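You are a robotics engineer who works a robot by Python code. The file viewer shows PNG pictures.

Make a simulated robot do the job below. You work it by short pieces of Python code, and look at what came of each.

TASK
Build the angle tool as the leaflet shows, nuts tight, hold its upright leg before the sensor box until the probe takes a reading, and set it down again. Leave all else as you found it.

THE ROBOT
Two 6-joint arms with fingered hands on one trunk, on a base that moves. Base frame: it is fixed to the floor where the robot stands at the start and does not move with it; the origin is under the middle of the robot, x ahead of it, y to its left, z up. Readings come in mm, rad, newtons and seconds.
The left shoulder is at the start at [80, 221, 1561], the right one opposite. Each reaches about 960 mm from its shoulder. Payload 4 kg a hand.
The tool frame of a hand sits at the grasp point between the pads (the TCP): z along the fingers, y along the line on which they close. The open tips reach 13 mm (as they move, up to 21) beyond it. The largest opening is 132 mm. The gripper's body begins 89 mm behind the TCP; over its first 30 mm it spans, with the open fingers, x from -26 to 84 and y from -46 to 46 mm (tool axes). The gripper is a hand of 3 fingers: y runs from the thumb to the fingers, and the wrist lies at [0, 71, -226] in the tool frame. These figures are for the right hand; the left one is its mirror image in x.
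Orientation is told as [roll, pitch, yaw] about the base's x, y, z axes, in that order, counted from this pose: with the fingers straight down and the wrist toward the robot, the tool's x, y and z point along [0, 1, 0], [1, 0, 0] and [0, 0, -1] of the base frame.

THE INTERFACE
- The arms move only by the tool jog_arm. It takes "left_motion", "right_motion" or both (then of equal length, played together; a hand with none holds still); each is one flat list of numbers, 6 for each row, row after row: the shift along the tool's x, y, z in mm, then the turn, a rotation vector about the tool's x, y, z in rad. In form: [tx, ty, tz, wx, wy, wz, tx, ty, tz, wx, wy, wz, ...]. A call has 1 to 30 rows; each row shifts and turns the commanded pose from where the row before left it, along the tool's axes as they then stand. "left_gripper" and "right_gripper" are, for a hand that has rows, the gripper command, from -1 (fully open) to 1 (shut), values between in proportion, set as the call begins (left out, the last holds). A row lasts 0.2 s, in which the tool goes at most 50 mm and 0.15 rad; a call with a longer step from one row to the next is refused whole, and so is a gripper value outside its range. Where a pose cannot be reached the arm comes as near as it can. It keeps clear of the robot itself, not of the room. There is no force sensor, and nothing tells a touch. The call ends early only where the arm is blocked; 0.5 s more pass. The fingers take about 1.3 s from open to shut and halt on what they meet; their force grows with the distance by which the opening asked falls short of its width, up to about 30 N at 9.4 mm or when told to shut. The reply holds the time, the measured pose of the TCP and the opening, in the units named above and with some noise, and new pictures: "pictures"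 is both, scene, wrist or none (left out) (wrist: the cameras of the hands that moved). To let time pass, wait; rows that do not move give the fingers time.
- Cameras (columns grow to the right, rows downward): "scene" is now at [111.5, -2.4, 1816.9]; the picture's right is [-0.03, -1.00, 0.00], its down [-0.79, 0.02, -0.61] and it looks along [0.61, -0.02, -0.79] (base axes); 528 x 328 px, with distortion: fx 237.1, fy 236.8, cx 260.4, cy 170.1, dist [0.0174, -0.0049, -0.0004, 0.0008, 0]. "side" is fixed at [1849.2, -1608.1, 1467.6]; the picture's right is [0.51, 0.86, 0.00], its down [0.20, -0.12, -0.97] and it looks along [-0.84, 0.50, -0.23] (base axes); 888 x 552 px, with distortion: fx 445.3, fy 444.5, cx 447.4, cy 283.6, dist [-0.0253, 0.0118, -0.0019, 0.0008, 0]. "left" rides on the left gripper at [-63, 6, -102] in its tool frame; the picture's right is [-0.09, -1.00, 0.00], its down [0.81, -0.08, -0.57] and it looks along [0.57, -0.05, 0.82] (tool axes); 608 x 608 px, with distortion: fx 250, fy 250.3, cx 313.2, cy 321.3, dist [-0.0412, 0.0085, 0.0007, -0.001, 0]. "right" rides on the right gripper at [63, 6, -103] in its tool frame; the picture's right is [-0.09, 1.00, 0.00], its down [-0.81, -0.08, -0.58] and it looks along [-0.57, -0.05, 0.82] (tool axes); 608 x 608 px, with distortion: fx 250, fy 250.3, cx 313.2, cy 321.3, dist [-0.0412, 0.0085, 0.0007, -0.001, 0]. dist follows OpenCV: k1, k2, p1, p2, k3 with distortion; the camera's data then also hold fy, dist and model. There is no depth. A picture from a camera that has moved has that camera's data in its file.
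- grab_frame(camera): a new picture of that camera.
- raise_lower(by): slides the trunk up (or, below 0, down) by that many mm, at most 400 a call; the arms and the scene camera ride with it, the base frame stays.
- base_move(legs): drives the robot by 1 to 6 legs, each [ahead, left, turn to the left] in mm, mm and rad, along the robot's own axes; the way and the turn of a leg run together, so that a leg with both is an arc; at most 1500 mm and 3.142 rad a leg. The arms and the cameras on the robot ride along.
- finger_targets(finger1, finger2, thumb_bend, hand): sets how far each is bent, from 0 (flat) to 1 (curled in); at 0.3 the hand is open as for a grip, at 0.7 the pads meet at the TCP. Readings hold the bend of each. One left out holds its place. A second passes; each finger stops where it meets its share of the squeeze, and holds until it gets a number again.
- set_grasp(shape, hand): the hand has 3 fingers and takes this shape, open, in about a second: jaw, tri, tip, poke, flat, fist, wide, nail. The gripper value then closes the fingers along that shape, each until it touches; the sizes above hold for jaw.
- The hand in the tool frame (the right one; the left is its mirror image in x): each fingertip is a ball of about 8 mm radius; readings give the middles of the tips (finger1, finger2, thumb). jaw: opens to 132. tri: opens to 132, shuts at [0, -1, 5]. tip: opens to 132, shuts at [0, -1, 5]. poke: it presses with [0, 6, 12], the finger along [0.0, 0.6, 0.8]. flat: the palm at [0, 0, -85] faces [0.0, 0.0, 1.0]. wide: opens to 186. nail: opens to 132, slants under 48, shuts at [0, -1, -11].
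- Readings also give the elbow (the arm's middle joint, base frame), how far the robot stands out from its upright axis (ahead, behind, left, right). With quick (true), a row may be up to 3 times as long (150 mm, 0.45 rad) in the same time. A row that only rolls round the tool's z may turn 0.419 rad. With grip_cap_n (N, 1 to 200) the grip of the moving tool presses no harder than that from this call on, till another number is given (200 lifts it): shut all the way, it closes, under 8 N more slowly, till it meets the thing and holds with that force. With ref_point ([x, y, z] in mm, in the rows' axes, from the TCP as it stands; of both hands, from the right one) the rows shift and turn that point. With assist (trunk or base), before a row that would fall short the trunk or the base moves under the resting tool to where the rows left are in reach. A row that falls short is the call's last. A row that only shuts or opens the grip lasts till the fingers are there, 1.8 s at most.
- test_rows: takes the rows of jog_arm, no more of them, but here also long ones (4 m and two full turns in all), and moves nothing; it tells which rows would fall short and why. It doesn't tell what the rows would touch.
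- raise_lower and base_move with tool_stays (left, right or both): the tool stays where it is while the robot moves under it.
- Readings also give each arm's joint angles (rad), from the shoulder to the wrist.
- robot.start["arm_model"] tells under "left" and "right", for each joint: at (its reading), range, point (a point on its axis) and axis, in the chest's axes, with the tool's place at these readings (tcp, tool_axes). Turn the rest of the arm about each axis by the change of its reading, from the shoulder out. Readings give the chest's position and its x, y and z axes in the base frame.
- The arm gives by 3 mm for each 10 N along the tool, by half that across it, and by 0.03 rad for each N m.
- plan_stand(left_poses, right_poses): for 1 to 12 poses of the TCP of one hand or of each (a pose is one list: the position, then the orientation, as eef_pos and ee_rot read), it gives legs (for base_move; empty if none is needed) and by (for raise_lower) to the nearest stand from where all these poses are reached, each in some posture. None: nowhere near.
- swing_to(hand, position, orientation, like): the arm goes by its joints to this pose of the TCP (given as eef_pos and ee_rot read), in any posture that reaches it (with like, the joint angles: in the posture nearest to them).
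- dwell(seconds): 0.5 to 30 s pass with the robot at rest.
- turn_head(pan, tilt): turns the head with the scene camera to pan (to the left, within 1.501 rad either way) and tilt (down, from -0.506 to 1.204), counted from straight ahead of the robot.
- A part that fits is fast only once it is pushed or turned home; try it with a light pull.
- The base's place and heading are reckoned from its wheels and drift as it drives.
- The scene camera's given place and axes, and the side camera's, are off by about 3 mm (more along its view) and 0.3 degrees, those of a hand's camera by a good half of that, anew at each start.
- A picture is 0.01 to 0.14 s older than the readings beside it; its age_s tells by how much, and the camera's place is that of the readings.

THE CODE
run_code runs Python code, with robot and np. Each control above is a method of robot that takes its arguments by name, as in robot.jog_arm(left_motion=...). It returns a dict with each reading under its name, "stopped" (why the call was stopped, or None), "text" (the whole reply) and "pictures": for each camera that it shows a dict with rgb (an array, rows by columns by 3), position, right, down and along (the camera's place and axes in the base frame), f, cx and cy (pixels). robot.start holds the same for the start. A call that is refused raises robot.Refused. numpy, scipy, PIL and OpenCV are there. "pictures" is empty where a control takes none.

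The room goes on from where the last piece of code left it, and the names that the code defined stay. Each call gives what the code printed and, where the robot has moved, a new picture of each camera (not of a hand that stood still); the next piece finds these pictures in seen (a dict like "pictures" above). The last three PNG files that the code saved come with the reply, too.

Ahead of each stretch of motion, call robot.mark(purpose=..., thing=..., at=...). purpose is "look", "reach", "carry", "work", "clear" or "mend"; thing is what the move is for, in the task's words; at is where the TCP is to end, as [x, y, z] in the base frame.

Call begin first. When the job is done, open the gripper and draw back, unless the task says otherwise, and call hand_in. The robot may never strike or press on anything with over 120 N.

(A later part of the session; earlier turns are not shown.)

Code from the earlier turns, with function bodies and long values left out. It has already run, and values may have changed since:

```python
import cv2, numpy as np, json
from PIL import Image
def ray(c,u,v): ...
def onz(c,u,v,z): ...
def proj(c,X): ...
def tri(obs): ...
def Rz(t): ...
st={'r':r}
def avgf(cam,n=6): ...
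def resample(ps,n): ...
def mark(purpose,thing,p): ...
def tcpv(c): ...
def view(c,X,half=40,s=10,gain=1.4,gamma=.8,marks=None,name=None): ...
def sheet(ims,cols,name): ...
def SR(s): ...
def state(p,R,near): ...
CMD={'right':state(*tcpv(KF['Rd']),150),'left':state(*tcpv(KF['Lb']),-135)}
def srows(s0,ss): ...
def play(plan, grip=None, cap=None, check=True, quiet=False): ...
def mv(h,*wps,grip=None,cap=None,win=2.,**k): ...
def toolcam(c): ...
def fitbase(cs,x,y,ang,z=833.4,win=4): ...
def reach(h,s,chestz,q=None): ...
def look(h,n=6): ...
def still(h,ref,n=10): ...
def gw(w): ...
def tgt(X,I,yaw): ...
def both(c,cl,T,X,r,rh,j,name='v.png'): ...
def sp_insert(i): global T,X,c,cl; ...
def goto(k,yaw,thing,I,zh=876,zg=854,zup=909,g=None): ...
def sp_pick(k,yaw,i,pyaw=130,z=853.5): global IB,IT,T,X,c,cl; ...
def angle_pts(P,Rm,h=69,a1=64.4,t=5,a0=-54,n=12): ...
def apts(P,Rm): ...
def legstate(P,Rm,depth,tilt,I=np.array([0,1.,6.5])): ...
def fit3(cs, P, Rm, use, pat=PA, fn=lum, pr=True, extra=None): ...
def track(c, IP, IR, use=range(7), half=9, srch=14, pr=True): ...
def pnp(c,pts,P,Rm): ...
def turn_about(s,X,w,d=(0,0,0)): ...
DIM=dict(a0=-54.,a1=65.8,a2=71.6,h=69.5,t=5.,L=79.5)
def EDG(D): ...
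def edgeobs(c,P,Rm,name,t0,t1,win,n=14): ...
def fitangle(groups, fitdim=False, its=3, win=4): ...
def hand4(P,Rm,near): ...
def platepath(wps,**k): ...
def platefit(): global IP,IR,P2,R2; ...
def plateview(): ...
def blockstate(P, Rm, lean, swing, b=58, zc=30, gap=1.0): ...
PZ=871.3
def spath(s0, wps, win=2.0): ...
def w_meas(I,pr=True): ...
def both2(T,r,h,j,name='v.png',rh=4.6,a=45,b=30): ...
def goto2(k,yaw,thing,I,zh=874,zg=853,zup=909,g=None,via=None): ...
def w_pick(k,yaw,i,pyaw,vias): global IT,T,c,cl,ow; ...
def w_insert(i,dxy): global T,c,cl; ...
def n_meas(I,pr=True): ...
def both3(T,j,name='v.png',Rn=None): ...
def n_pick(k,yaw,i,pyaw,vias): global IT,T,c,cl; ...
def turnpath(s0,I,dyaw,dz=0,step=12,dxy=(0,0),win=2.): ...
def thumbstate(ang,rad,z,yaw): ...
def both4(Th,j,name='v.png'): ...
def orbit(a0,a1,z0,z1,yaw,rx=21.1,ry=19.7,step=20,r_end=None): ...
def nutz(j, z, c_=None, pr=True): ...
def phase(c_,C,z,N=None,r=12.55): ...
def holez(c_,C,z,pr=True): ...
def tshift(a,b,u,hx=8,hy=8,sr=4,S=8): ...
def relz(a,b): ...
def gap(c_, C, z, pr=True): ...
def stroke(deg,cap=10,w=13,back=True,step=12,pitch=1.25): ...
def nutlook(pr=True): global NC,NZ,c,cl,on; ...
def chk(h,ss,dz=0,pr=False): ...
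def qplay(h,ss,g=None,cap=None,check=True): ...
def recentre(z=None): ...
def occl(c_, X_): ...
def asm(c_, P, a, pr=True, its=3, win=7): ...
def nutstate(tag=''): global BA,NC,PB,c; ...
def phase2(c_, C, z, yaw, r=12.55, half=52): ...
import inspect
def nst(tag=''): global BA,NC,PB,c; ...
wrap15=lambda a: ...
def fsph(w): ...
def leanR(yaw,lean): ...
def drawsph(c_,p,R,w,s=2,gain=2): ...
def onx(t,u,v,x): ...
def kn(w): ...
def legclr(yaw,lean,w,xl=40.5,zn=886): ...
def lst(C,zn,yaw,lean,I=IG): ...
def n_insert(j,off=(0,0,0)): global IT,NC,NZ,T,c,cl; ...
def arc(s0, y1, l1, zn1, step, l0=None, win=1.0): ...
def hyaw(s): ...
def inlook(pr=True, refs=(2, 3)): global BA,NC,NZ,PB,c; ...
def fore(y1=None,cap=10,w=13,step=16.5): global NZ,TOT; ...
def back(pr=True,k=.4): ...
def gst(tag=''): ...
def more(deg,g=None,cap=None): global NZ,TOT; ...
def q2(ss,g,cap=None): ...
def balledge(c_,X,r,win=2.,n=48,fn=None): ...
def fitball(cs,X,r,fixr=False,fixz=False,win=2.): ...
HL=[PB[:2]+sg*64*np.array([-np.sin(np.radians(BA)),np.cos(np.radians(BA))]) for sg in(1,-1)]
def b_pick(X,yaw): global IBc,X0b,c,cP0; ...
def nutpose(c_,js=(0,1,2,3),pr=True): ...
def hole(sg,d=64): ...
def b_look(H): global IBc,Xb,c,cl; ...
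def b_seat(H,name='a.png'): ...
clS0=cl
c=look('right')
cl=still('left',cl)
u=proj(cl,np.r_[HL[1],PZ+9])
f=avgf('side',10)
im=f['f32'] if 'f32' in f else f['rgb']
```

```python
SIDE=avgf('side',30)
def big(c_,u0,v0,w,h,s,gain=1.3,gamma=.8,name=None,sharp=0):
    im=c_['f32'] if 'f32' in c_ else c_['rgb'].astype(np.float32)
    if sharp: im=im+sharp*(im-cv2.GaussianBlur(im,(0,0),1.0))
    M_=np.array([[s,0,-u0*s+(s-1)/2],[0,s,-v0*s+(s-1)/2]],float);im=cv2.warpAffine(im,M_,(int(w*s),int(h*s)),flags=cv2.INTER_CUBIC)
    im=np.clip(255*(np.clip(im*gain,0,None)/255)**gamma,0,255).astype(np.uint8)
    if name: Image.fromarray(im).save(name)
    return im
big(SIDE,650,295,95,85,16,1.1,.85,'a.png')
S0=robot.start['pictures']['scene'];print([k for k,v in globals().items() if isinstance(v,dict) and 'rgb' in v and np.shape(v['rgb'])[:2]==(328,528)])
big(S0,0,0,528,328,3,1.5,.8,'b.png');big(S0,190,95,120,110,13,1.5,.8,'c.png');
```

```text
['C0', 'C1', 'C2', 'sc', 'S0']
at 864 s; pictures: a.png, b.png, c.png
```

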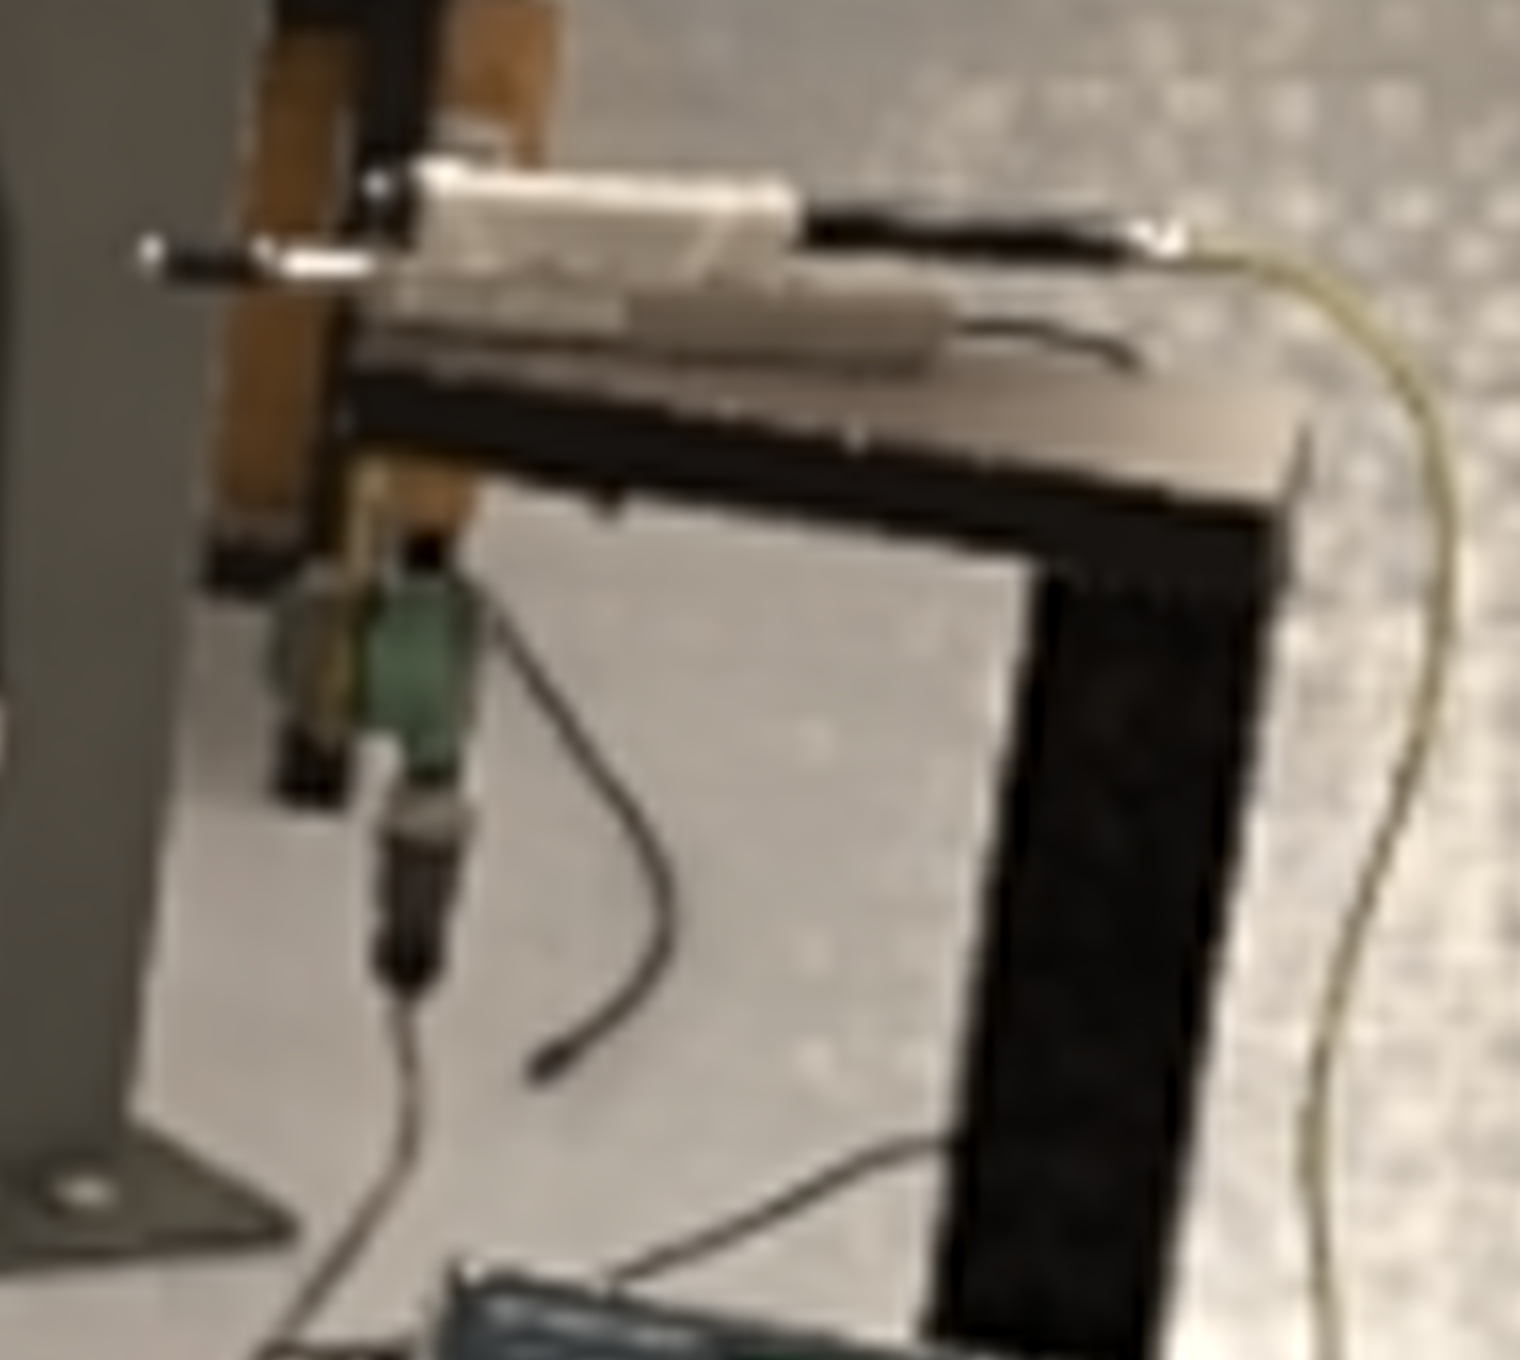

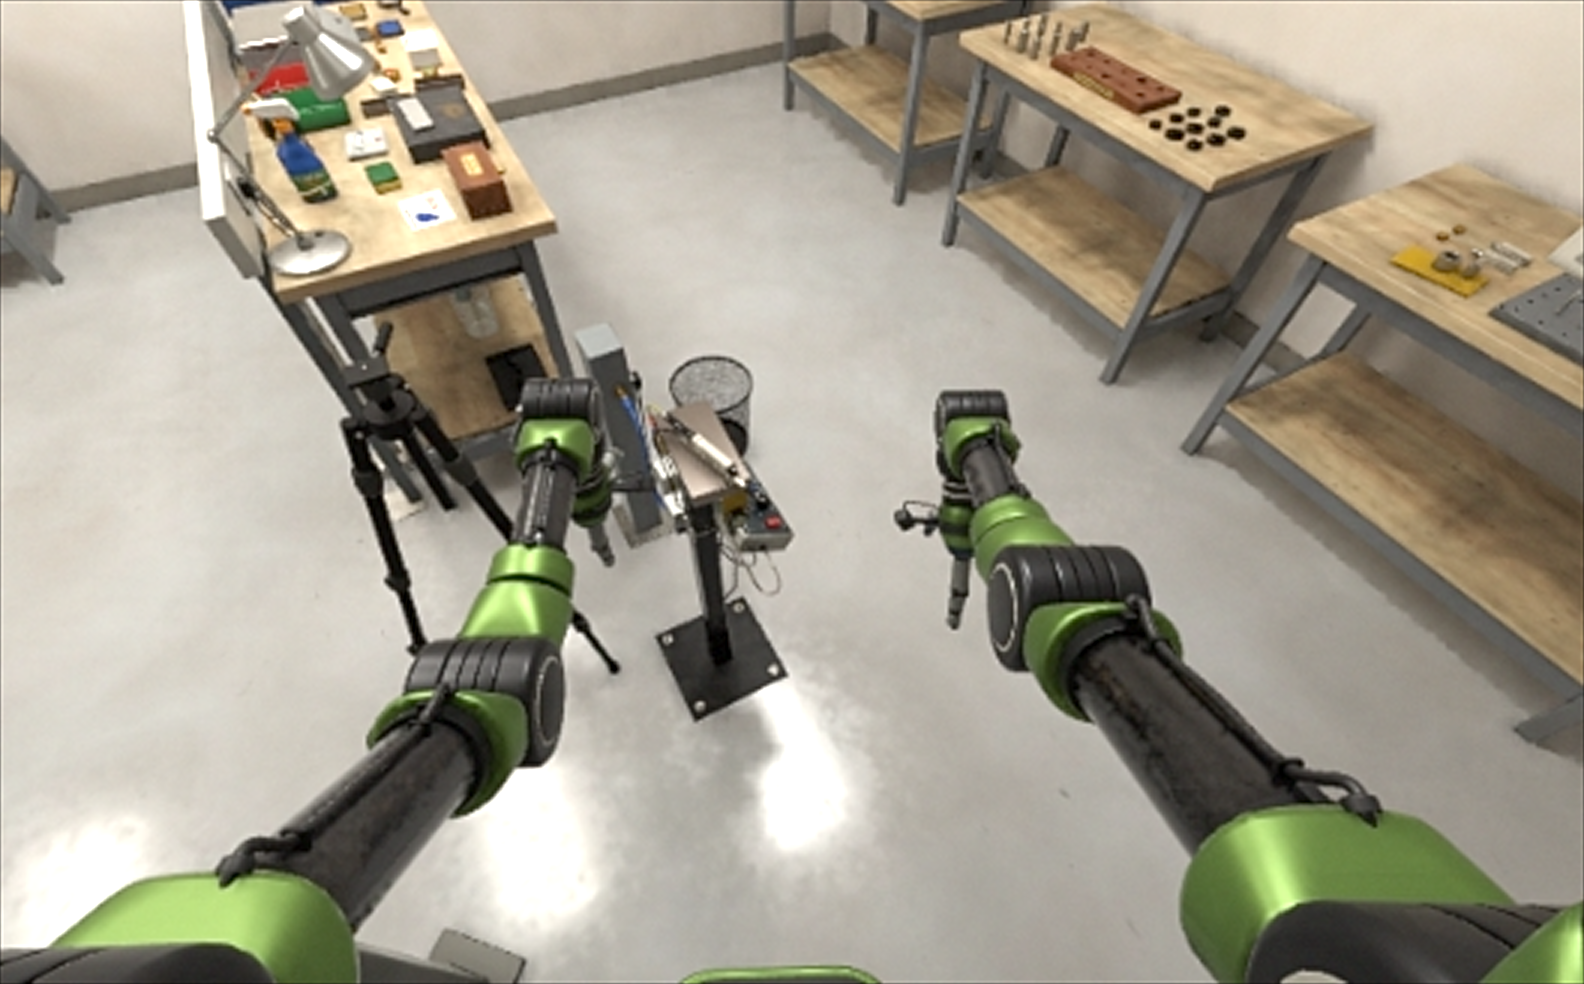

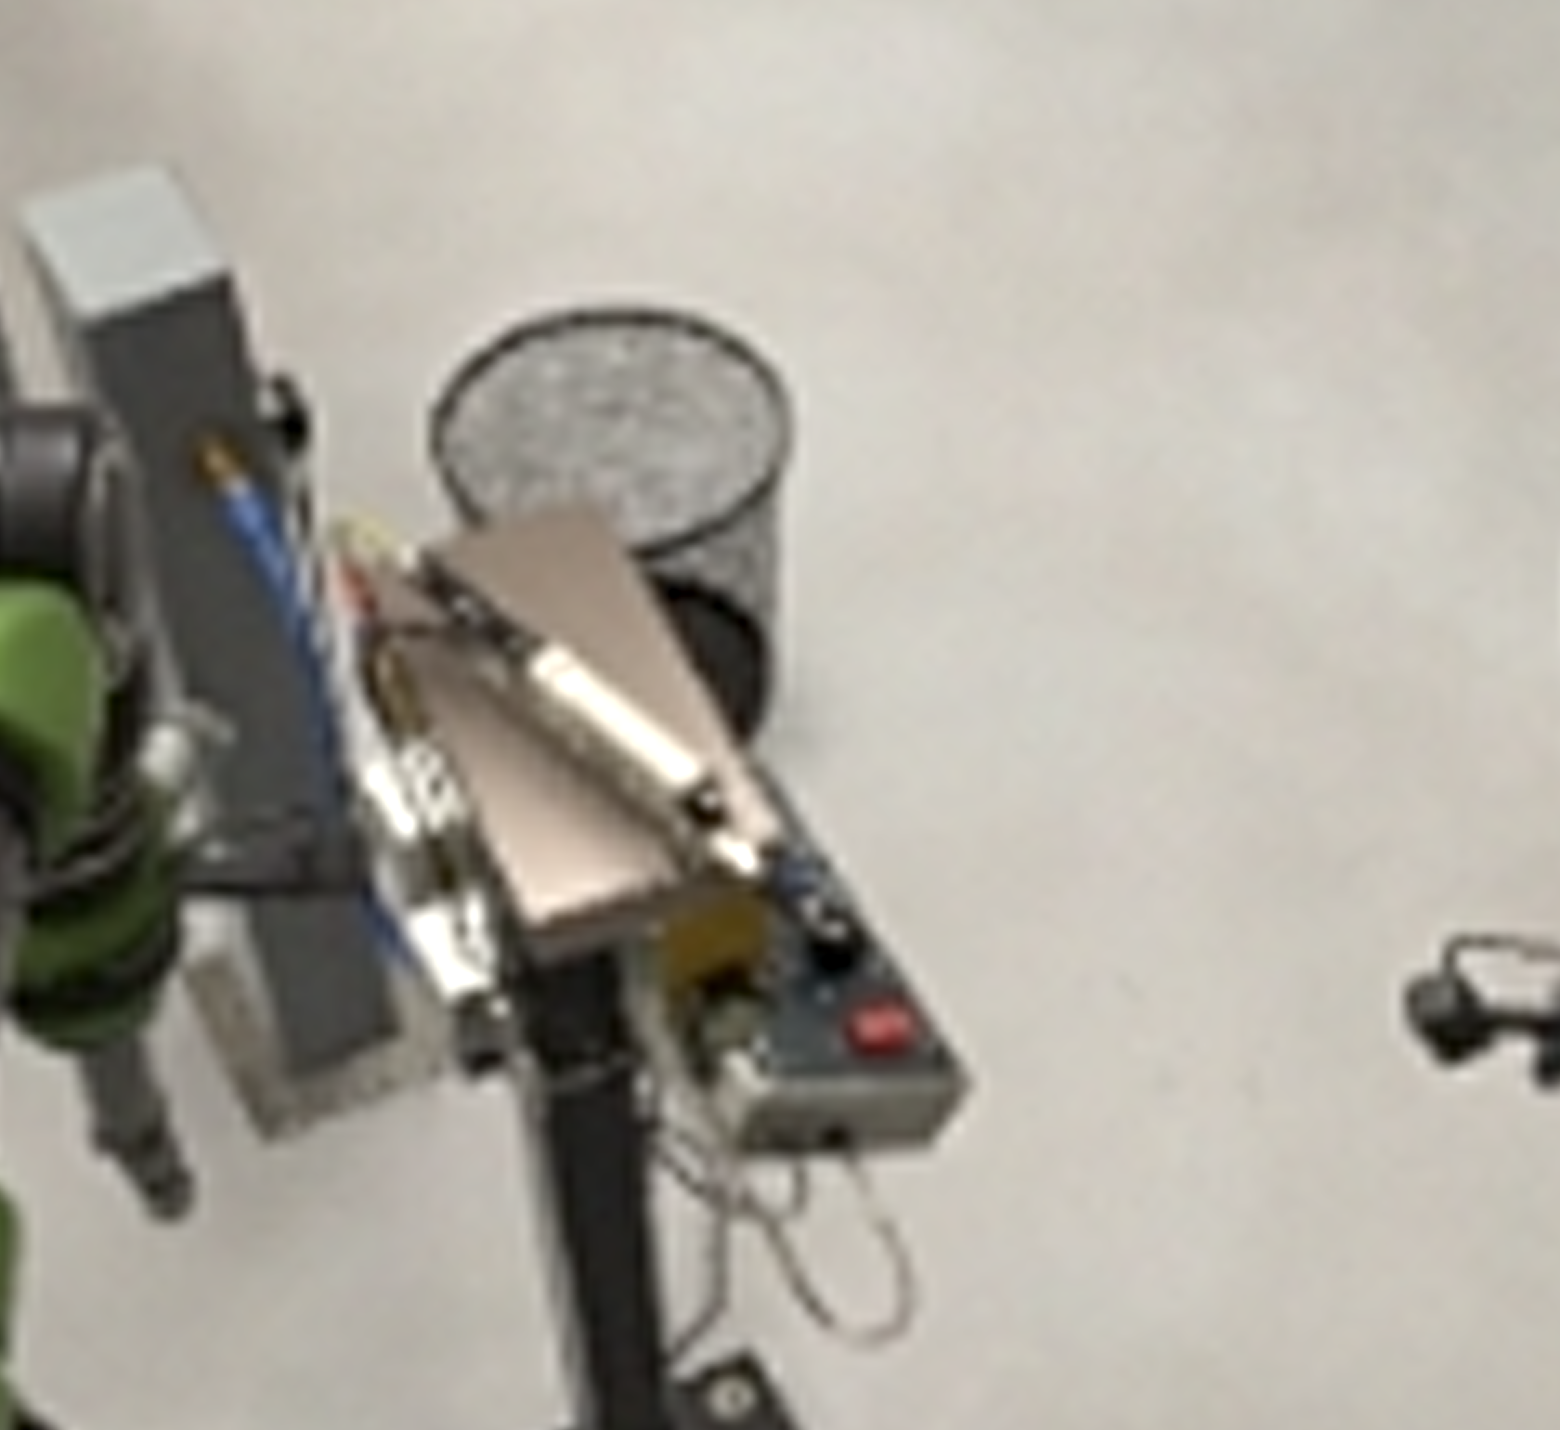

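```python
print(robot.start['pictures'].keys())
Xp=np.array([806,25,953.])
for k,v in list(globals().items()):
    if isinstance(v,dict) and 'rgb' in v and 'position' in v and 'd' not in v:
        P_=np.array(v['position']);d=Xp-P_
        if d@np.array(v['along'])>0: print(k,P_.round(),np.shape(v['rgb']),proj(v,Xp).round())
for h in('left','right'):
    v=robot.start['pictures'].get(h)
    if v is not None: print(h,v['position'],v['along'],proj(v,Xp))
sheet([big(robot.start['pictures'][h],0,0,608,608,1.35,1.3,.8) for h in('left','right')],2,'a.png');
```

```text
dict_keys(['scene', 'right', 'left', 'side'])
S [ 1849. -1608.  1468.] (552, 888, 3) [663. 310.]
C0 [ 112.   -2. 1817.] (328, 528, 3) [250. 165.]
C1 [-134. -377. 1817.] (328, 528, 3) [100. 353.]
S1 [ 1849. -1608.  1468.] (552, 888, 3) [663. 310.]
f [ 1849. -1608.  1468.] (552, 888, 3) [663. 310.]
sc [ 182.   -3. 1756.] (328, 528, 3) [249. 169.]
SIDE [ 1849. -1608.  1468.] (552, 888, 3) [663. 310.]
S0 [ 112.   -2. 1817.] (328, 528, 3) [250. 165.]
left [ 685.1  158.3 1124.4] [ 0.35  0.57 -0.74] [ 278.46 -343.9 ]
right [ 642.1 -183.8 1088.4] [-0.05 -0.57 -0.82] [-1316595.54  2386404.6 ]
at 864 s; pictures: a.png
```

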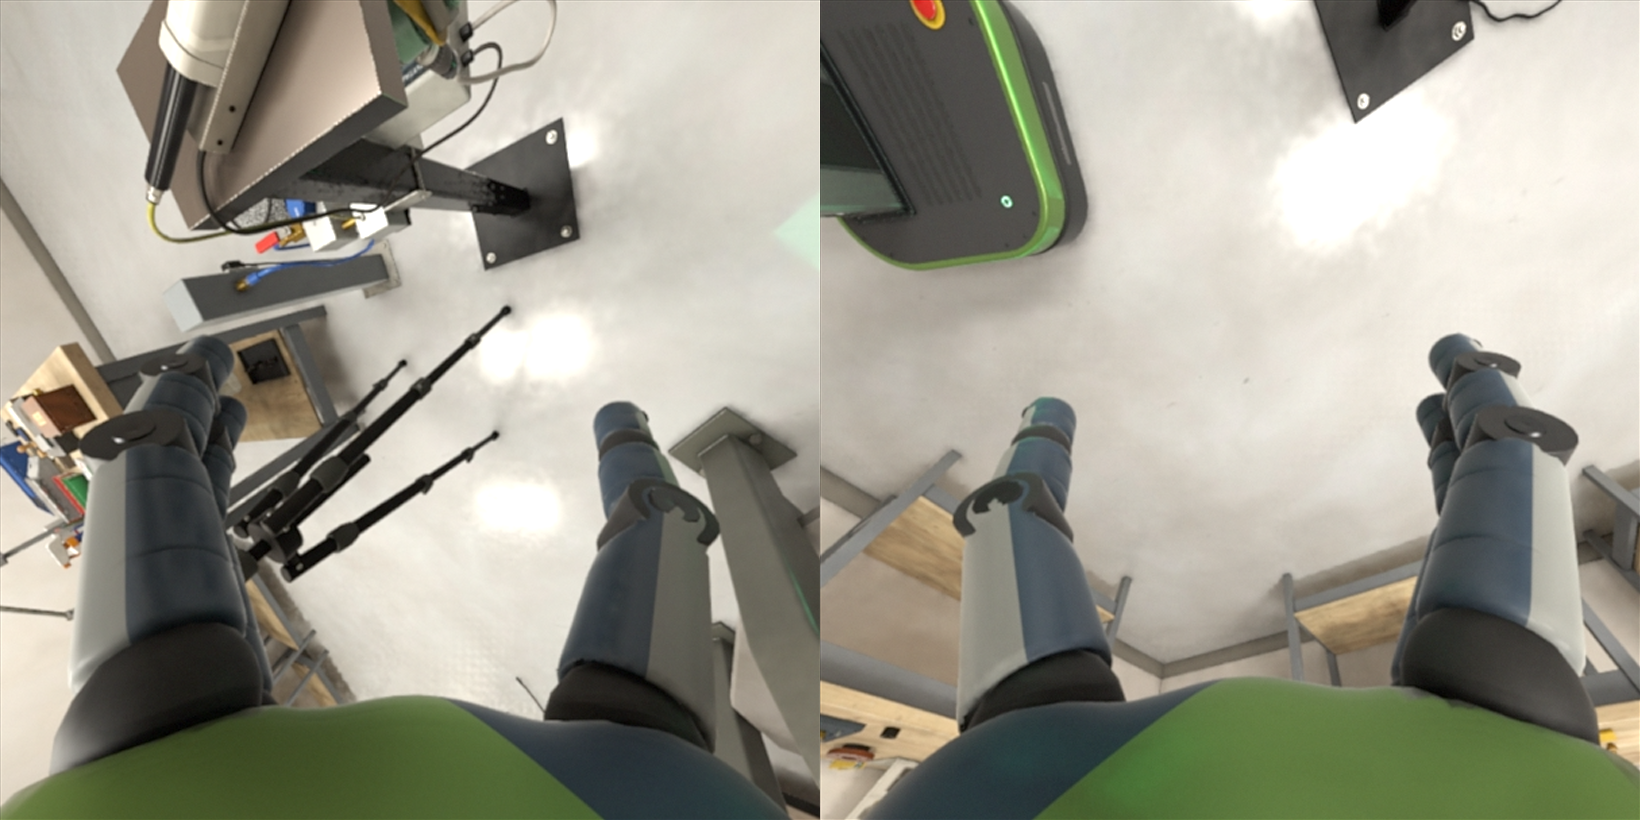

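```python
L0=robot.start['pictures']['left'];big(L0,70,0,360,200,4.6,1.2,.85,'a.png')
def sp(x,y): return (650+(x-7.5)/16,295+(y-7.5)/16)
def cp(x,y): return (190+(x-6)/13,95+(y-6)/13)
def lp(x,y): return ((x-.17)/1.35,(y-.17)/1.35)
for nm,obs in [('plate far-right top',[(SIDE,*sp(1275,520)),(S0,*cp(590,505)),(L0,*lp(117,68))]),
 ('plate near-right top',[(SIDE,*sp(350,368)),(S0,*cp(780,835))]),
 ('plate near-left top',[(S0,*cp(525,925)),(L0,*lp(388,97))]),
 ('plate far-left top',[(S0,*cp(365,590)),(L0,*lp(188,226))]),
 ('cyl rear fitting',[(SIDE,*sp(1165,240)),(S0,*cp(400,555)),(L0,*lp(153,198))]),
 ('cyl rear',[(SIDE,*sp(795,225)),(S0,*cp(540,665))]),
 ('cyl nose',[(SIDE,*sp(378,185)),(S0,*cp(708,800))]),
 ('rod bright',[(SIDE,*sp(320,262)),(S0,*cp(742,858))]),
 ('tip',[(SIDE,*sp(150,250)),(S0,*cp(825,920))]),
 ('green nose',[(SIDE,*sp(290,650)),(S0,*cp(730,1030))]),
 ('yellow top',[(SIDE,*sp(365,470)),(S0,*cp(715,900))]),
 ('power sw',[(SIDE,630+420/8,270+955/8),(S0,*cp(880,1025))]),
 ('knob',[(SIDE,630+537/8,270+965/8),(S0,*cp(830,935))]),
 ('plug',[(SIDE,630+345/8,270+930/8),(S0,*cp(832,1138))])]:
    print(nm,*tri(obs))
```

```text
plate far-right top [1034.23  100.43  935.98] [5.3, 4.1, 4.7]
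plate near-right top [851.78  24.62 934.57] [5.2, 5.2]
plate near-left top [804.93 119.22 948.21] [1.0, 1.0]
plate far-left top [964.98 187.22 960.05] [0.1, 0.1]
cyl rear fitting [965.95 170.3  975.24] [4.6, 2.1, 2.6]
cyl rear [906.95 113.52 971.96] [4.1, 4.1]
cyl nose [836.65  49.8  974.24] [4.1, 4.1]
rod bright [828.75  39.4  952.76] [2.5, 2.5]
tip [800.19  10.13 952.62] [1.4, 1.4]
green nose [828.51  48.5  847.44] [3.1, 3.1]
yellow top [845.5   49.47 902.51] [6.9, 6.9]
power sw [955.98 -12.26 674.69] [4.8, 4.8]
knob [1001.4     9.5   683.69] [5.8, 5.8]
plug [903.54  10.81 660.04] [4.9, 4.9]
at 864 s; pictures: a.png
```

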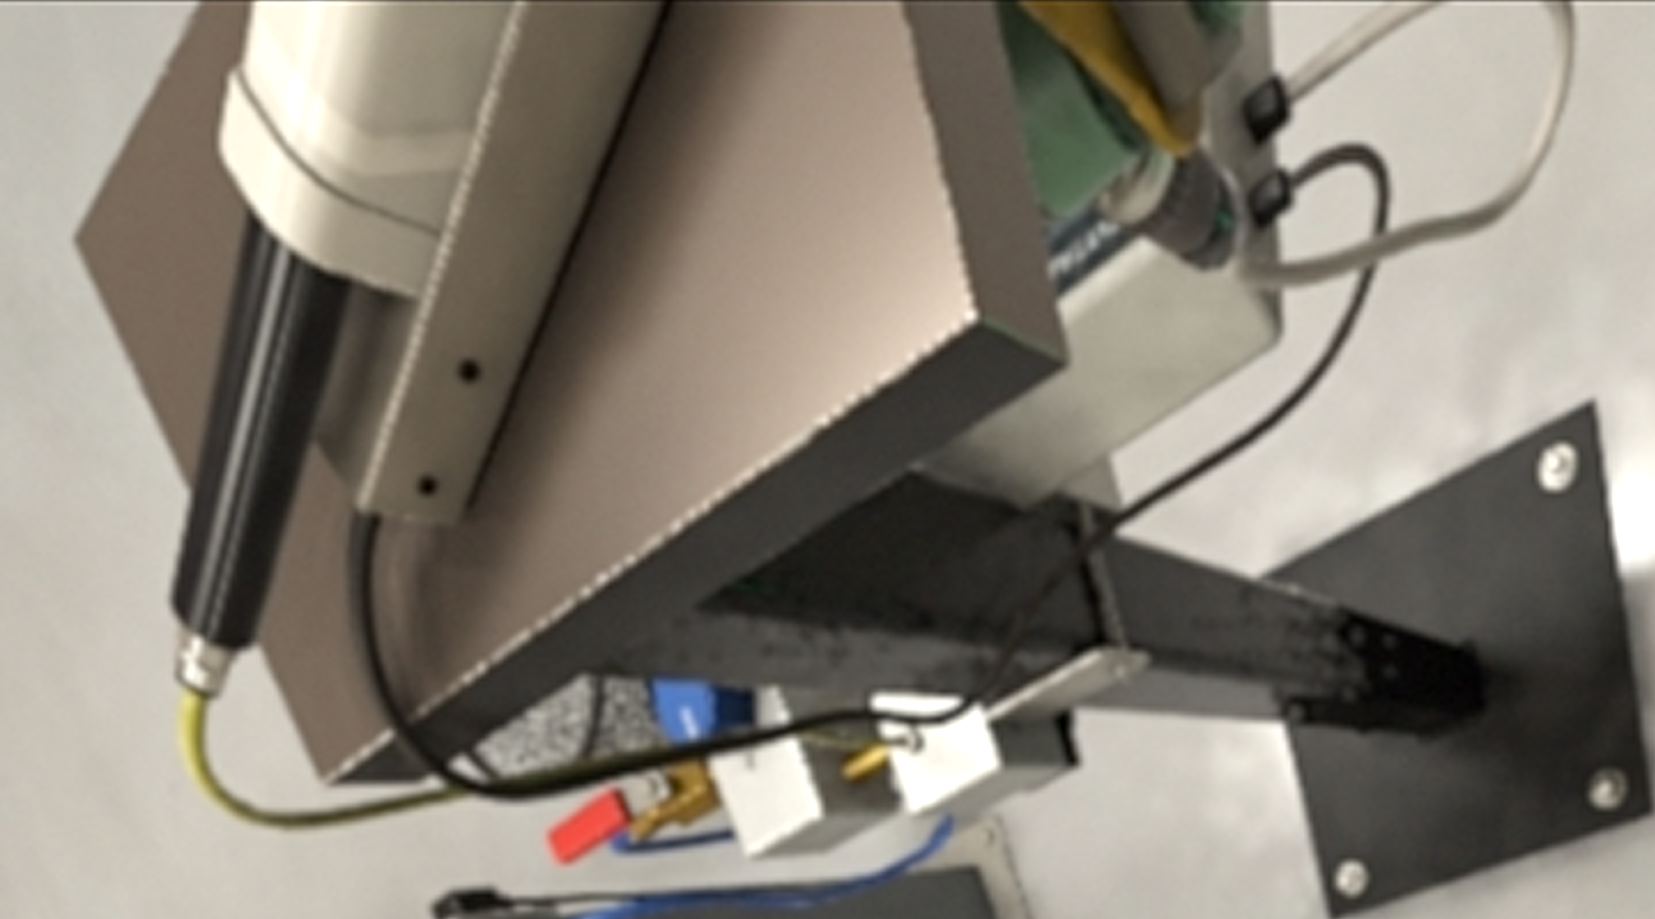

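```python
R0s=robot.start['pictures']['right'];tt=dict(R0s);print({k:robot.start[k] for k in('right_fingertips','right_bend','right_grip_width')})
tc=toolcam(c);tt.update({k:tc[k] for k in('position','right','down','along')})
def onx2(t,u,v,x):
    o,d=ray(t,u,v);return o+d*(x-o[0])/d[0]
rp=lambda x,y:((x-820-.17)/1.35,(y-.17)/1.35)
print('thumb PIP',onx2(tt,*rp(1003,497),10.5),'tip',onx2(tt,*rp(1049,424),0),'DIP',onx2(tt,*rp(1040,445),0))
print('f1 PIP',onx2(tt,*rp(1527,428),22),'DIP',onx2(tt,*rp(1487,362),21),'tip',onx2(tt,*rp(1455,360),12))
print('f1 base',onx2(tt,*rp(1500,690),12),'thumb base',onx2(tt,*rp(1035,715),0))
print(DIM);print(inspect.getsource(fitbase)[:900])
big(R0s,0,200,608,408,2.6,1.3,.8,'a.png');
```

```text
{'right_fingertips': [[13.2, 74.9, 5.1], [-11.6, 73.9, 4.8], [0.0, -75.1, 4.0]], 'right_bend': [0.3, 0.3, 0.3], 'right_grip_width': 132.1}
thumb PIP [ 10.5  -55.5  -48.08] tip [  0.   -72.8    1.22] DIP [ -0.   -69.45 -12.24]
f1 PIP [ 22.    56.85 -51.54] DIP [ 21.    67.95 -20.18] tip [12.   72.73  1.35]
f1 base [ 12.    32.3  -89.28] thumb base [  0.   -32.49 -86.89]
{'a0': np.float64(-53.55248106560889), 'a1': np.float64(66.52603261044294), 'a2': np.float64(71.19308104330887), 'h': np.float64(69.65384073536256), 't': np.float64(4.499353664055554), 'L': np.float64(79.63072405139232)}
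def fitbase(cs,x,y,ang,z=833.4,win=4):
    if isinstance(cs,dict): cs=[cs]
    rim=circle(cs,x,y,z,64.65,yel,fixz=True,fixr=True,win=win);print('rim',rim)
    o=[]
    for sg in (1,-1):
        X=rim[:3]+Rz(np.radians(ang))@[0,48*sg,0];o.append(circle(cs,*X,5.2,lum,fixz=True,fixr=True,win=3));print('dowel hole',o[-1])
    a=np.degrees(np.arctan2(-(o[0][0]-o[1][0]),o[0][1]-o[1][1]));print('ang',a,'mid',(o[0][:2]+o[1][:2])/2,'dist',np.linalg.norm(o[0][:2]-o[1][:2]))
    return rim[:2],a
at 864 s; pictures: a.png
```

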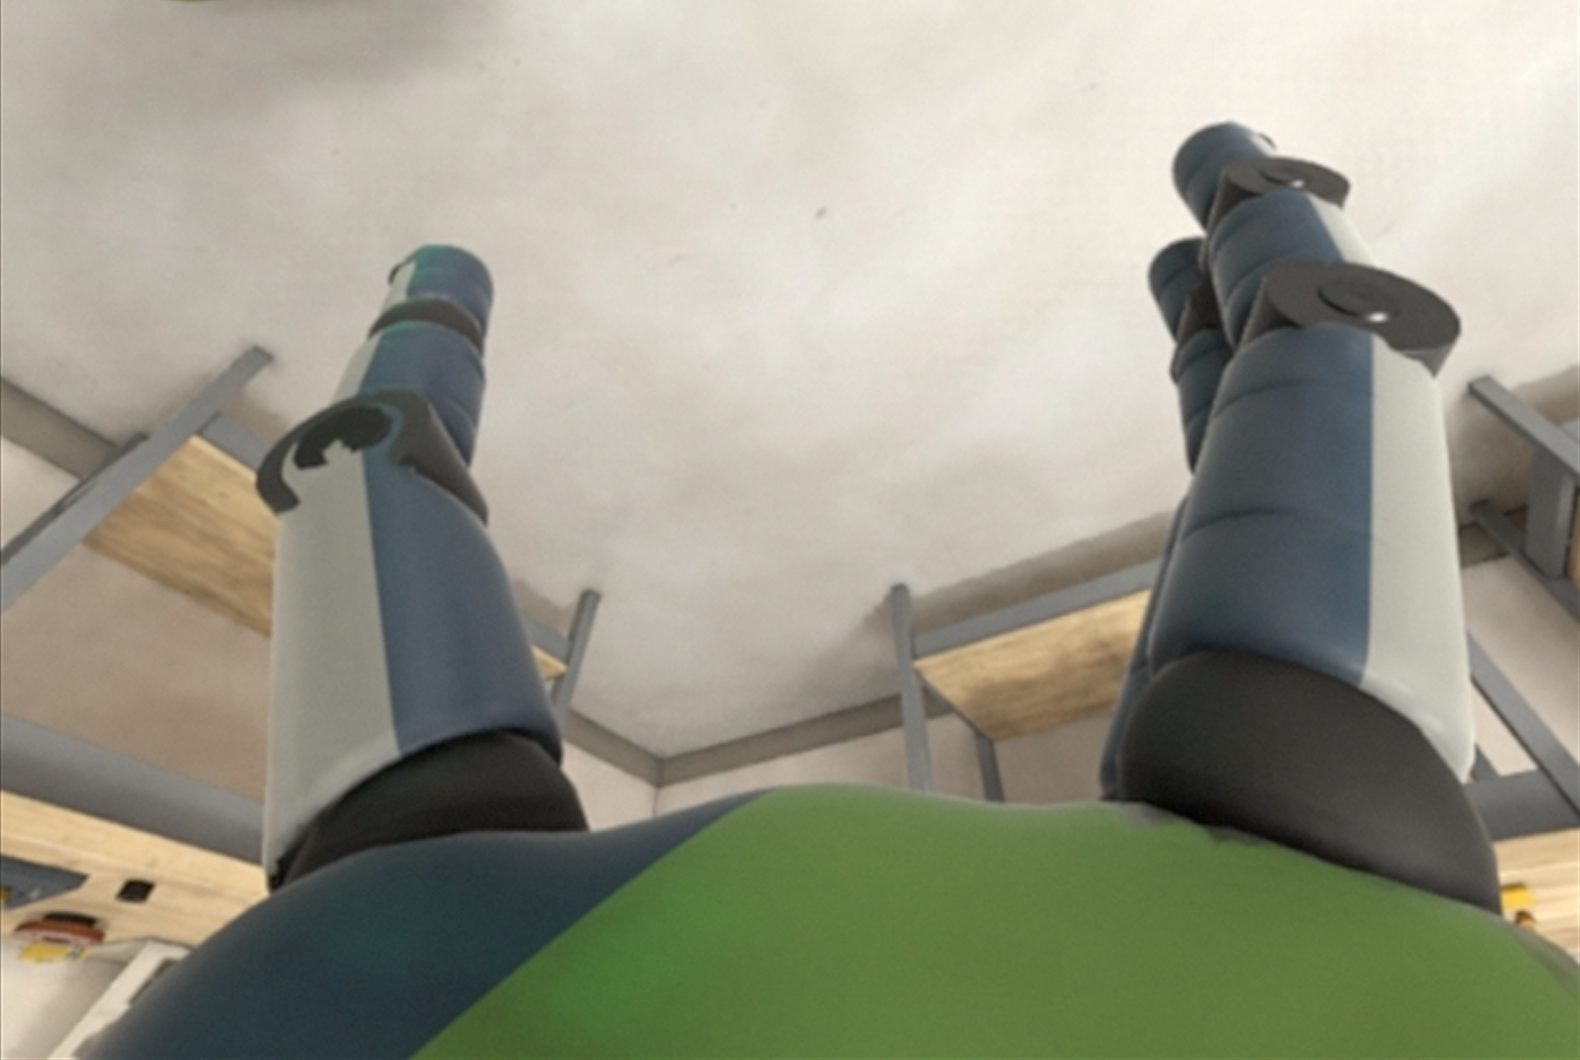

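```python
print('board edge',onz(c,131,263,836),onz(c,388,38,836))
P_,A_=asm(c,np.array([538.3,80.7,PZ]),-1.6);PB,BA=P_,A_
def PL(x,y,z): return np.r_[PB[:2]+Rz(np.radians(BA))[:2,:2]@[x,y],z]
IM=np.array([0,1.3,6.3]);TH=26
def sidegrip(h,back=0,up=0):
    sg=1 if h=='left' else -1;R=Rz(np.radians(BA))@SR([0,0,0,-90*sg,-(90-TH)*sg,0]);X=PL(36 if h=='left' else -35,sg*64.5,869.05+up)
    return state(X-R@(IM+[0,0,back]),R,-90*sg)
def boxd(P,lo,hi): return np.linalg.norm(np.maximum(np.maximum(lo-P,P-hi),0),axis=1)
def cyld(P,x,y,r,z0,z1): return np.hypot(np.maximum(np.hypot(P[:,0]-x,P[:,1]-y)-r,0),np.maximum(np.maximum(z0-P[:,2],P[:,2]-z1),0))
def clear(s,w):
    F=kn(w);P=s[:3]+F[:,:3]@SR(s).T;Q=P.copy();Q[:,:2]=(P[:,:2]-PB[:2])@Rz(np.radians(BA))[:2,:2];o={}
    o['plate']=boxd(Q,np.array([-53.6,-79.6,866.8]),np.array([71.2,79.6,871.3]));o['leg']=boxd(Q,np.array([66.5,-79.6,866.8]),np.array([71.2,79.6,941]))
    o['pin']=np.minimum(*[cyld(Q,0,y,9.1,871,903.5) for y in(63.5,-63.5)]);o['nut']=np.min([cyld(Q,x,y,12.6,871,890.2) for x in(26,-26) for y in(28,-28)],0)
    o['base']=cyld(Q,0,0,64.7,820,847);o['bench']=P[:,2]-820.3;o['board']=boxd(P,np.array([452,-290,820.]),np.array([660,-62,836.]));o['peg']=np.minimum(cyld(P,532,-91,3,836,842),cyld(P,582.5,-95,7,836,848))
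    return {k:round(float((v-F[:,3]).min()),1) for k,v in o.items()}
for h in('left','right'):
    print(h,sidegrip(h))
    for b_,w in((0,8),(0,30),(15,30),(30,30),(45,30)): print('  ',b_,w,clear(sidegrip(h,b_),w))
```

```text
board edge [655.6  -53.23 836.  ] [448.5  -54.82 836.  ]
plate [538.04  81.04 871.3 ] yaw -1.72 n 24 res 0.23
left [576.15 150.66 870.64 -90.75 -63.99   1.55]
   0 8 {'plate': 0.4, 'leg': 8.0, 'pin': 5.9, 'nut': 10.3, 'base': 8.1, 'bench': 16.4, 'board': 197.1, 'peg': 220.7}
   0 30 {'plate': 10.3, 'leg': 8.0, 'pin': 5.6, 'nut': 5.5, 'base': 9.0, 'bench': 12.4, 'board': 194.8, 'peg': 217.5}
   15 30 {'plate': 6.3, 'leg': 9.5, 'pin': 6.9, 'nut': 19.6, 'base': 22.1, 'bench': 19.0, 'board': 209.6, 'peg': 232.0}
   30 30 {'plate': 13.8, 'leg': 10.8, 'pin': 12.3, 'nut': 34.3, 'base': 36.0, 'bench': 25.6, 'board': 224.3, 'peg': 246.6}
   45 30 {'plate': 26.4, 'leg': 15.9, 'pin': 22.4, 'nut': 49.2, 'base': 50.3, 'bench': 32.2, 'board': 239.1, 'peg': 261.2}
right [500.94  11.39 870.64  89.25  63.99  -1.55]
   0 8 {'plate': 0.4, 'leg': 78.4, 'pin': 5.0, 'nut': 10.4, 'base': 7.8, 'bench': 16.4, 'board': 10.3, 'peg': 34.0}
   0 30 {'plate': 10.3, 'leg': 78.3, 'pin': 4.6, 'nut': 5.6, 'base': 8.6, 'bench': 12.4, 'board': 6.7, 'peg': 32.7}
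   15 30 {'plate': 6.3, 'leg': 79.5, 'pin': 5.9, 'nut': 19.7, 'base': 21.8, 'bench': 19.0, 'board': 4.0, 'peg': 28.5}
   30 30 {'plate': 13.8, 'leg': 80.9, 'pin': 11.5, 'nut': 34.4, 'base': 35.7, 'bench': 25.6, 'board': 9.9, 'peg': 24.2}
   45 30 {'plate': 26.4, 'leg': 82.4, 'pin': 21.9, 'nut': 49.2, 'base': 50.0, 'bench': 32.2, 'board': 16.5, 'peg': 24.6}
at 864 s; pictures: none, as the robot has not moved
```

```python
def clear(s,w):
    F=kn(w);P=s[:3]+F[:,:3]@SR(s).T;Q=P.copy();Q[:,:2]=(P[:,:2]-PB[:2])@Rz(np.radians(BA))[:2,:2];o={}
    o['plate']=boxd(Q,np.array([-53.6,-79.6,866.8]),np.array([71.2,79.6,871.3]));o['leg']=boxd(Q,np.array([66.5,-79.6,866.8]),np.array([71.2,79.6,941]))
    o['pin']=np.minimum(*[cyld(Q,0,y,9.1,871,903.5) for y in(63.5,-63.5)]);o['nut']=np.min([cyld(Q,x,y,12.6,871,890.2) for x in(26,-26) for y in(28,-28)],0)
    o['base']=cyld(Q,0,0,64.7,820,847);o['bench']=P[:,2]-820.3;o['board']=boxd(P,np.array([447,-290,820.]),np.array([657,-53,836.]));o['peg']=np.minimum(cyld(P,532,-91,3,836,842),cyld(P,582.5,-95,7,836,848))
    return {k:round(float((v-F[:,3]).min()),1) for k,v in o.items()}
for TH in (26,30,33):
    print(TH,'shut',clear(sidegrip('right'),21/np.cos(np.radians(TH))-16.3))
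    for b_,u_ in((0,0),(8,-1),(16,-2),(24,-2),(32,0)): o=clear(sidegrip('right',b_,u_),26);print('  ',b_,u_,{k:o[k] for k in('plate','nut','base','board')})
```

```text
26 shut {'plate': 0.0, 'leg': 78.4, 'pin': 5.0, 'nut': 10.6, 'base': 7.9, 'bench': 16.6, 'board': 5.0, 'peg': 34.0}
   0 0 {'plate': 8.5, 'nut': 6.4, 'base': 7.9, 'board': 1.4}
   8 -1 {'plate': 6.1, 'nut': 13.6, 'base': 14.8, 'board': 0.2}
   16 -2 {'plate': 6.1, 'nut': 20.9, 'base': 21.8, 'board': 2.5}
   24 -2 {'plate': 9.1, 'nut': 28.5, 'base': 29.2, 'board': 6.0}
   32 0 {'plate': 14.1, 'nut': 36.7, 'base': 37.4, 'board': 11.5}
30 shut {'plate': 0.0, 'leg': 78.2, 'pin': 4.7, 'nut': 9.6, 'base': 8.6, 'bench': 20.6, 'board': 7.6, 'peg': 37.4}
   0 0 {'plate': 7.6, 'nut': 5.2, 'base': 9.2, 'board': 3.9}
   8 -1 {'plate': 5.0, 'nut': 12.0, 'base': 16.0, 'board': 4.8}
   16 -2 {'plate': 5.3, 'nut': 19.1, 'base': 23.0, 'board': 7.8}
   24 -2 {'plate': 8.6, 'nut': 26.6, 'base': 30.4, 'board': 11.8}
   32 0 {'plate': 14.2, 'nut': 34.8, 'base': 38.7, 'board': 17.8}
33 shut {'plate': -0.1, 'leg': 78.2, 'pin': 4.4, 'nut': 8.9, 'base': 9.2, 'bench': 23.7, 'board': 9.9, 'peg': 39.6}
   0 0 {'plate': 6.8, 'nut': 4.2, 'base': 10.2, 'board': 6.5}
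   8 -1 {'plate': 4.3, 'nut': 10.9, 'base': 17.0, 'board': 8.4}
   16 -2 {'plate': 4.7, 'nut': 17.8, 'base': 23.9, 'board': 11.8}
   24 -2 {'plate': 8.4, 'nut': 25.1, 'base': 31.3, 'board': 16.2}
   32 0 {'plate': 14.3, 'nut': 33.3, 'base': 39.6, 'board': 22.5}
at 864 s; pictures: none, as the robot has not moved
```

```python
TH=31
def minclear(ss,ws):
    o=[clear(s,w) for s,w in zip(ss,ws)];return {k:min(q[k] for q in o) for k in o[0]}
sR=sidegrip('right',24,-1);sR0=sidegrip('right',50,0)
pR=spath(CMD['right'],[(np.r_[CMD['right'][:2],924],.02,14),(np.array([522,-14,924.]),.55,30),(sR0[:3],1,20),(sR,1,12)])
sLg=sidegrip('left',24,-1);sL0=sidegrip('left',55,0)
pL=spath(CMD['left'],[(CMD['left'][:3]+[1.5,20,5],.1,9),(np.array([630,196,905.]),.7,12),(np.array([590,201,902.]),1,16),(sL0[:3],1,12),(sLg,1,12)])
print(len(pR),len(pL));print(minclear(pR[3:],[27]*40));
for s in pL: print(s,{k:v for k,v in clear(s,0).items() if k in('leg','plate')},{k:v for k,v in clear(s,27).items() if k in('leg','plate','bench')})
n=max(len(pR),len(pL));pR2,pL2=resample(pR,n),resample(pL,n)
print(chk('right',pR2+[sidegrip('right')]),chk('left',pL2+[sidegrip('left')]))
t=robot.test_rows(left_motion=srows(CMD['left'],pL2+[sidegrip('left')]),right_motion=srows(CMD['right'],pR2+[sidegrip('right')]));print(t['text'])
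for h in('left','right'): print(h,reach(h,sidegrip(h),1523,st['r'][h+'_joint angles']))
```

```text
17 14
{'plate': 8.6, 'leg': 26.3, 'pin': 7.7, 'nut': 25.6, 'base': 31.1, 'bench': 29.8, 'board': 14.1, 'peg': 27.8}
[635.19 149.19 896.41 -97.33 -69.17  11.1 ] {'plate': 18.9, 'leg': 1.6} {'plate': 16.1, 'leg': 0.1, 'bench': 33.6}
[635.63 155.11 897.89 -97.16 -68.88  10.8 ] {'plate': 19.9, 'leg': 1.9} {'plate': 16.5, 'leg': 0.4, 'bench': 35.3}
[636.02 163.31 899.86 -96.86 -68.35  10.25] {'plate': 21.6, 'leg': 2.1} {'plate': 17.9, 'leg': 0.7, 'bench': 37.8}
[635.11 172.65 901.61 -96.08 -67.04   8.93] {'plate': 23.9, 'leg': 3.6} {'plate': 21.3, 'leg': 0.2, 'bench': 40.8}
[632.91 183.12 903.17 -94.78 -64.93   6.85] {'plate': 28.5, 'leg': 10.1} {'plate': 27.5, 'leg': 4.6, 'bench': 44.4}
[628.45 192.3  904.25 -93.45 -62.85   4.89] {'plate': 33.3, 'leg': 17.1} {'plate': 33.7, 'leg': 11.0, 'bench': 47.6}
[618.27 197.31 904.09 -92.43 -61.28   3.47] {'plate': 34.7, 'leg': 21.2} {'plate': 36.0, 'leg': 14.9, 'bench': 49.0}
[603.9  199.25 903.04 -91.64 -60.11   2.43] {'plate': 35.3, 'leg': 21.9} {'plate': 37.3, 'leg': 15.2, 'bench': 49.1}
[590.51 199.75 901.66 -91.08 -59.27   1.71] {'plate': 34.8, 'leg': 22.6} {'plate': 37.5, 'leg': 15.8, 'bench': 48.6}
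[581.05 196.76 899.06 -90.89 -58.99   1.47] {'plate': 30.7, 'leg': 22.8} {'plate': 33.9, 'leg': 17.0, 'bench': 46.3}
[577.41 189.6  894.39 -90.89 -58.99   1.47] {'plate': 22.2, 'leg': 19.0} {'plate': 26.2, 'leg': 14.5, 'bench': 41.6}
[577.04 180.36 888.48 -90.89 -58.99   1.47] {'plate': 11.3, 'leg': 13.4} {'plate': 16.9, 'leg': 11.1, 'bench': 35.7}
[576.84 173.49 884.1  -90.89 -58.99   1.47] {'plate': 3.4, 'leg': 11.1} {'plate': 10.5, 'leg': 10.2, 'bench': 31.3}
[576.76 171.06 882.54 -90.89 -58.99   1.47] {'plate': 0.8, 'leg': 10.7} {'plate': 8.6, 'leg': 9.9, 'bench': 29.8}
0.02480067813180807 0.03143099785227064
every row is in reach
left fingertips at the last pose, as now bent (base frame): [[-478.0, -1497.0, 869.0], [-500.0, -1508.0, 869.0], [-489.0, -1503.0, 873.0]]
right fingertips at the last pose, as now bent (base frame): [[-475.0, -1348.0, 877.0], [-496.0, -1360.0, 879.0], [-491.0, -1344.0, 865.0]]
left (array([ 0.2 ,  0.2 ,  0.  ,  1.14,  0.32, -1.44, -1.86]), np.float64(0.0007945661964224762))
right (array([-0.22, -0.04,  0.  ,  1.44,  0.33, -1.33, -1.39]), np.float64(5.355865285754604e-05))
at 866 s; pictures: scene, side
```

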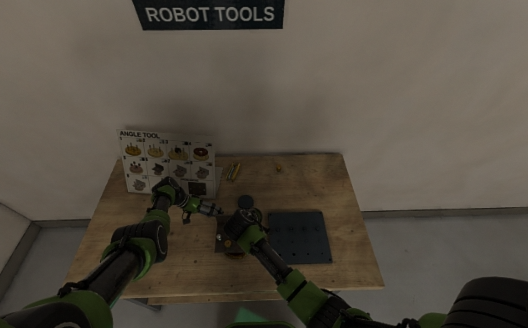

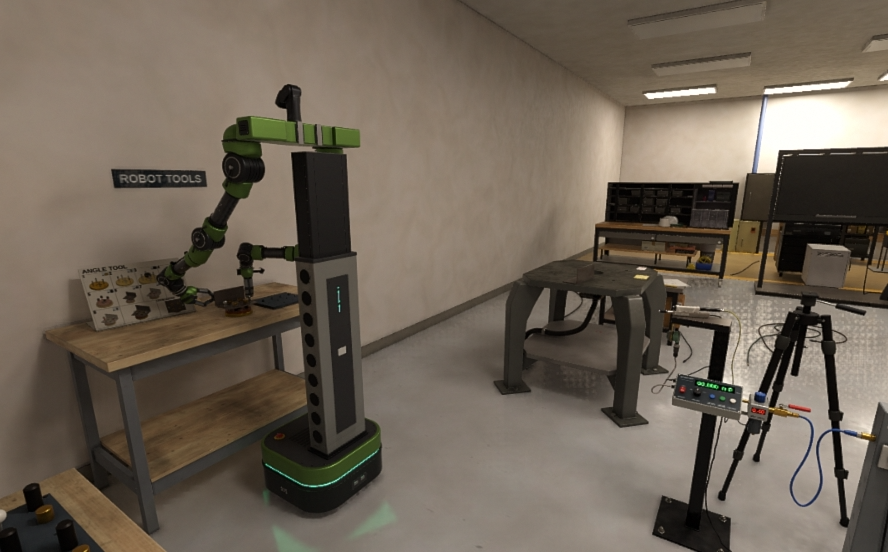

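```python
pL=spath(CMD['left'],[(CMD['left'][:3]+[4,20,5],.05,9),(np.array([632,196,905.]),.65,12),(np.array([590,201,902.]),1,16),(sL0[:3],1,12),(sLg,1,12)])
mark('reach','angle tool',sidegrip('right')[:3])
play({'left':pL,'right':pR},{'left':gw(27),'right':gw(27)},cap=200)
c=look('right');cl=look('left')
def plateoutline():
    t=np.linspace(0,1,30)[:,None];C_=[PL(-53.6,-79.6,PZ),PL(66.5,-79.6,PZ),PL(66.5,79.6,PZ),PL(-53.6,79.6,PZ)]
    L_=[PL(66.5,-79.6,PZ),PL(66.5,-79.6,941),PL(66.5,79.6,941),PL(66.5,79.6,PZ)]
    return np.vstack([C_[i]+t*(C_[(i+1)%4]-C_[i]) for i in range(4)]+[L_[i]+t*(L_[i+1]-L_[i]) for i in range(3)])
def safe(c_,P): d=P-c_['position'];return P[(d@c_['along'])>.45*np.linalg.norm(d,axis=1)]
sheet([view(c_,tcpv(c_)[0],half=200,s=2,gain=2,gamma=.75,marks=[safe(c_,plateoutline())]) for c_ in(cl,c)],2,'a.png')
for h,c_ in(('left',cl),('right',c)): s=state(*tcpv(c_),CMD[h][3]);print(h,s-CMD[h],clear(s,27))
```

```text
left t 871.4 cmd [576.76 171.06 882.54 -90.89 -58.99   1.47] read-cmd [ 0.73  1.56  0.16 -0.15 -0.25 -0.08] w 26.8 tips [[-11.9, 22.4, 5.2], [11.9, 21.6, 4.6], [0.4, -21.7, 4.5]]
right t 871.4 cmd [500.33  -9.01 882.54  89.11  58.99  -1.47] read-cmd [ 1.21 -1.16  2.46  0.09 -0.04 -0.01] w 28.7 tips [[11.6, 21.8, 4.5], [-11.6, 20.7, 4.2], [0.2, -22.2, 4.0]]
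loc n 243 err [0.05 0.1 ] sd [0.12 0.08 0.13 0.49 0.51 0.39]
vis right [500.91  -9.92 882.96] [ -0.26 -58.98  88.56] d [ 0.49 -0.91 -0.   -0.59 -0.05  0.34]
loc n 190 err [0.06 0.14] sd [0.09 0.09 0.13 0.67 0.47 0.43]
vis left [577.65 173.15 881.41] [  0.13 -59.14 -91.98] d [-0.2   0.54 -1.72  1.62  0.75  0.62]
left [ 0.89  2.09 -1.13 -0.13 -0.14  0.09] {'plate': 10.9, 'leg': 9.4, 'pin': 10.3, 'nut': 28.0, 'base': 33.2, 'bench': 28.5, 'board': 209.2, 'peg': 240.3}
right [ 0.58 -0.91  0.42  0.15 -0.02 -0.02] {'plate': 9.3, 'leg': 79.4, 'pin': 7.6, 'nut': 27.2, 'base': 31.9, 'bench': 30.2, 'board': 14.5, 'peg': 27.3}
at 871 s; pictures: scene, right, left, side, a.png
```

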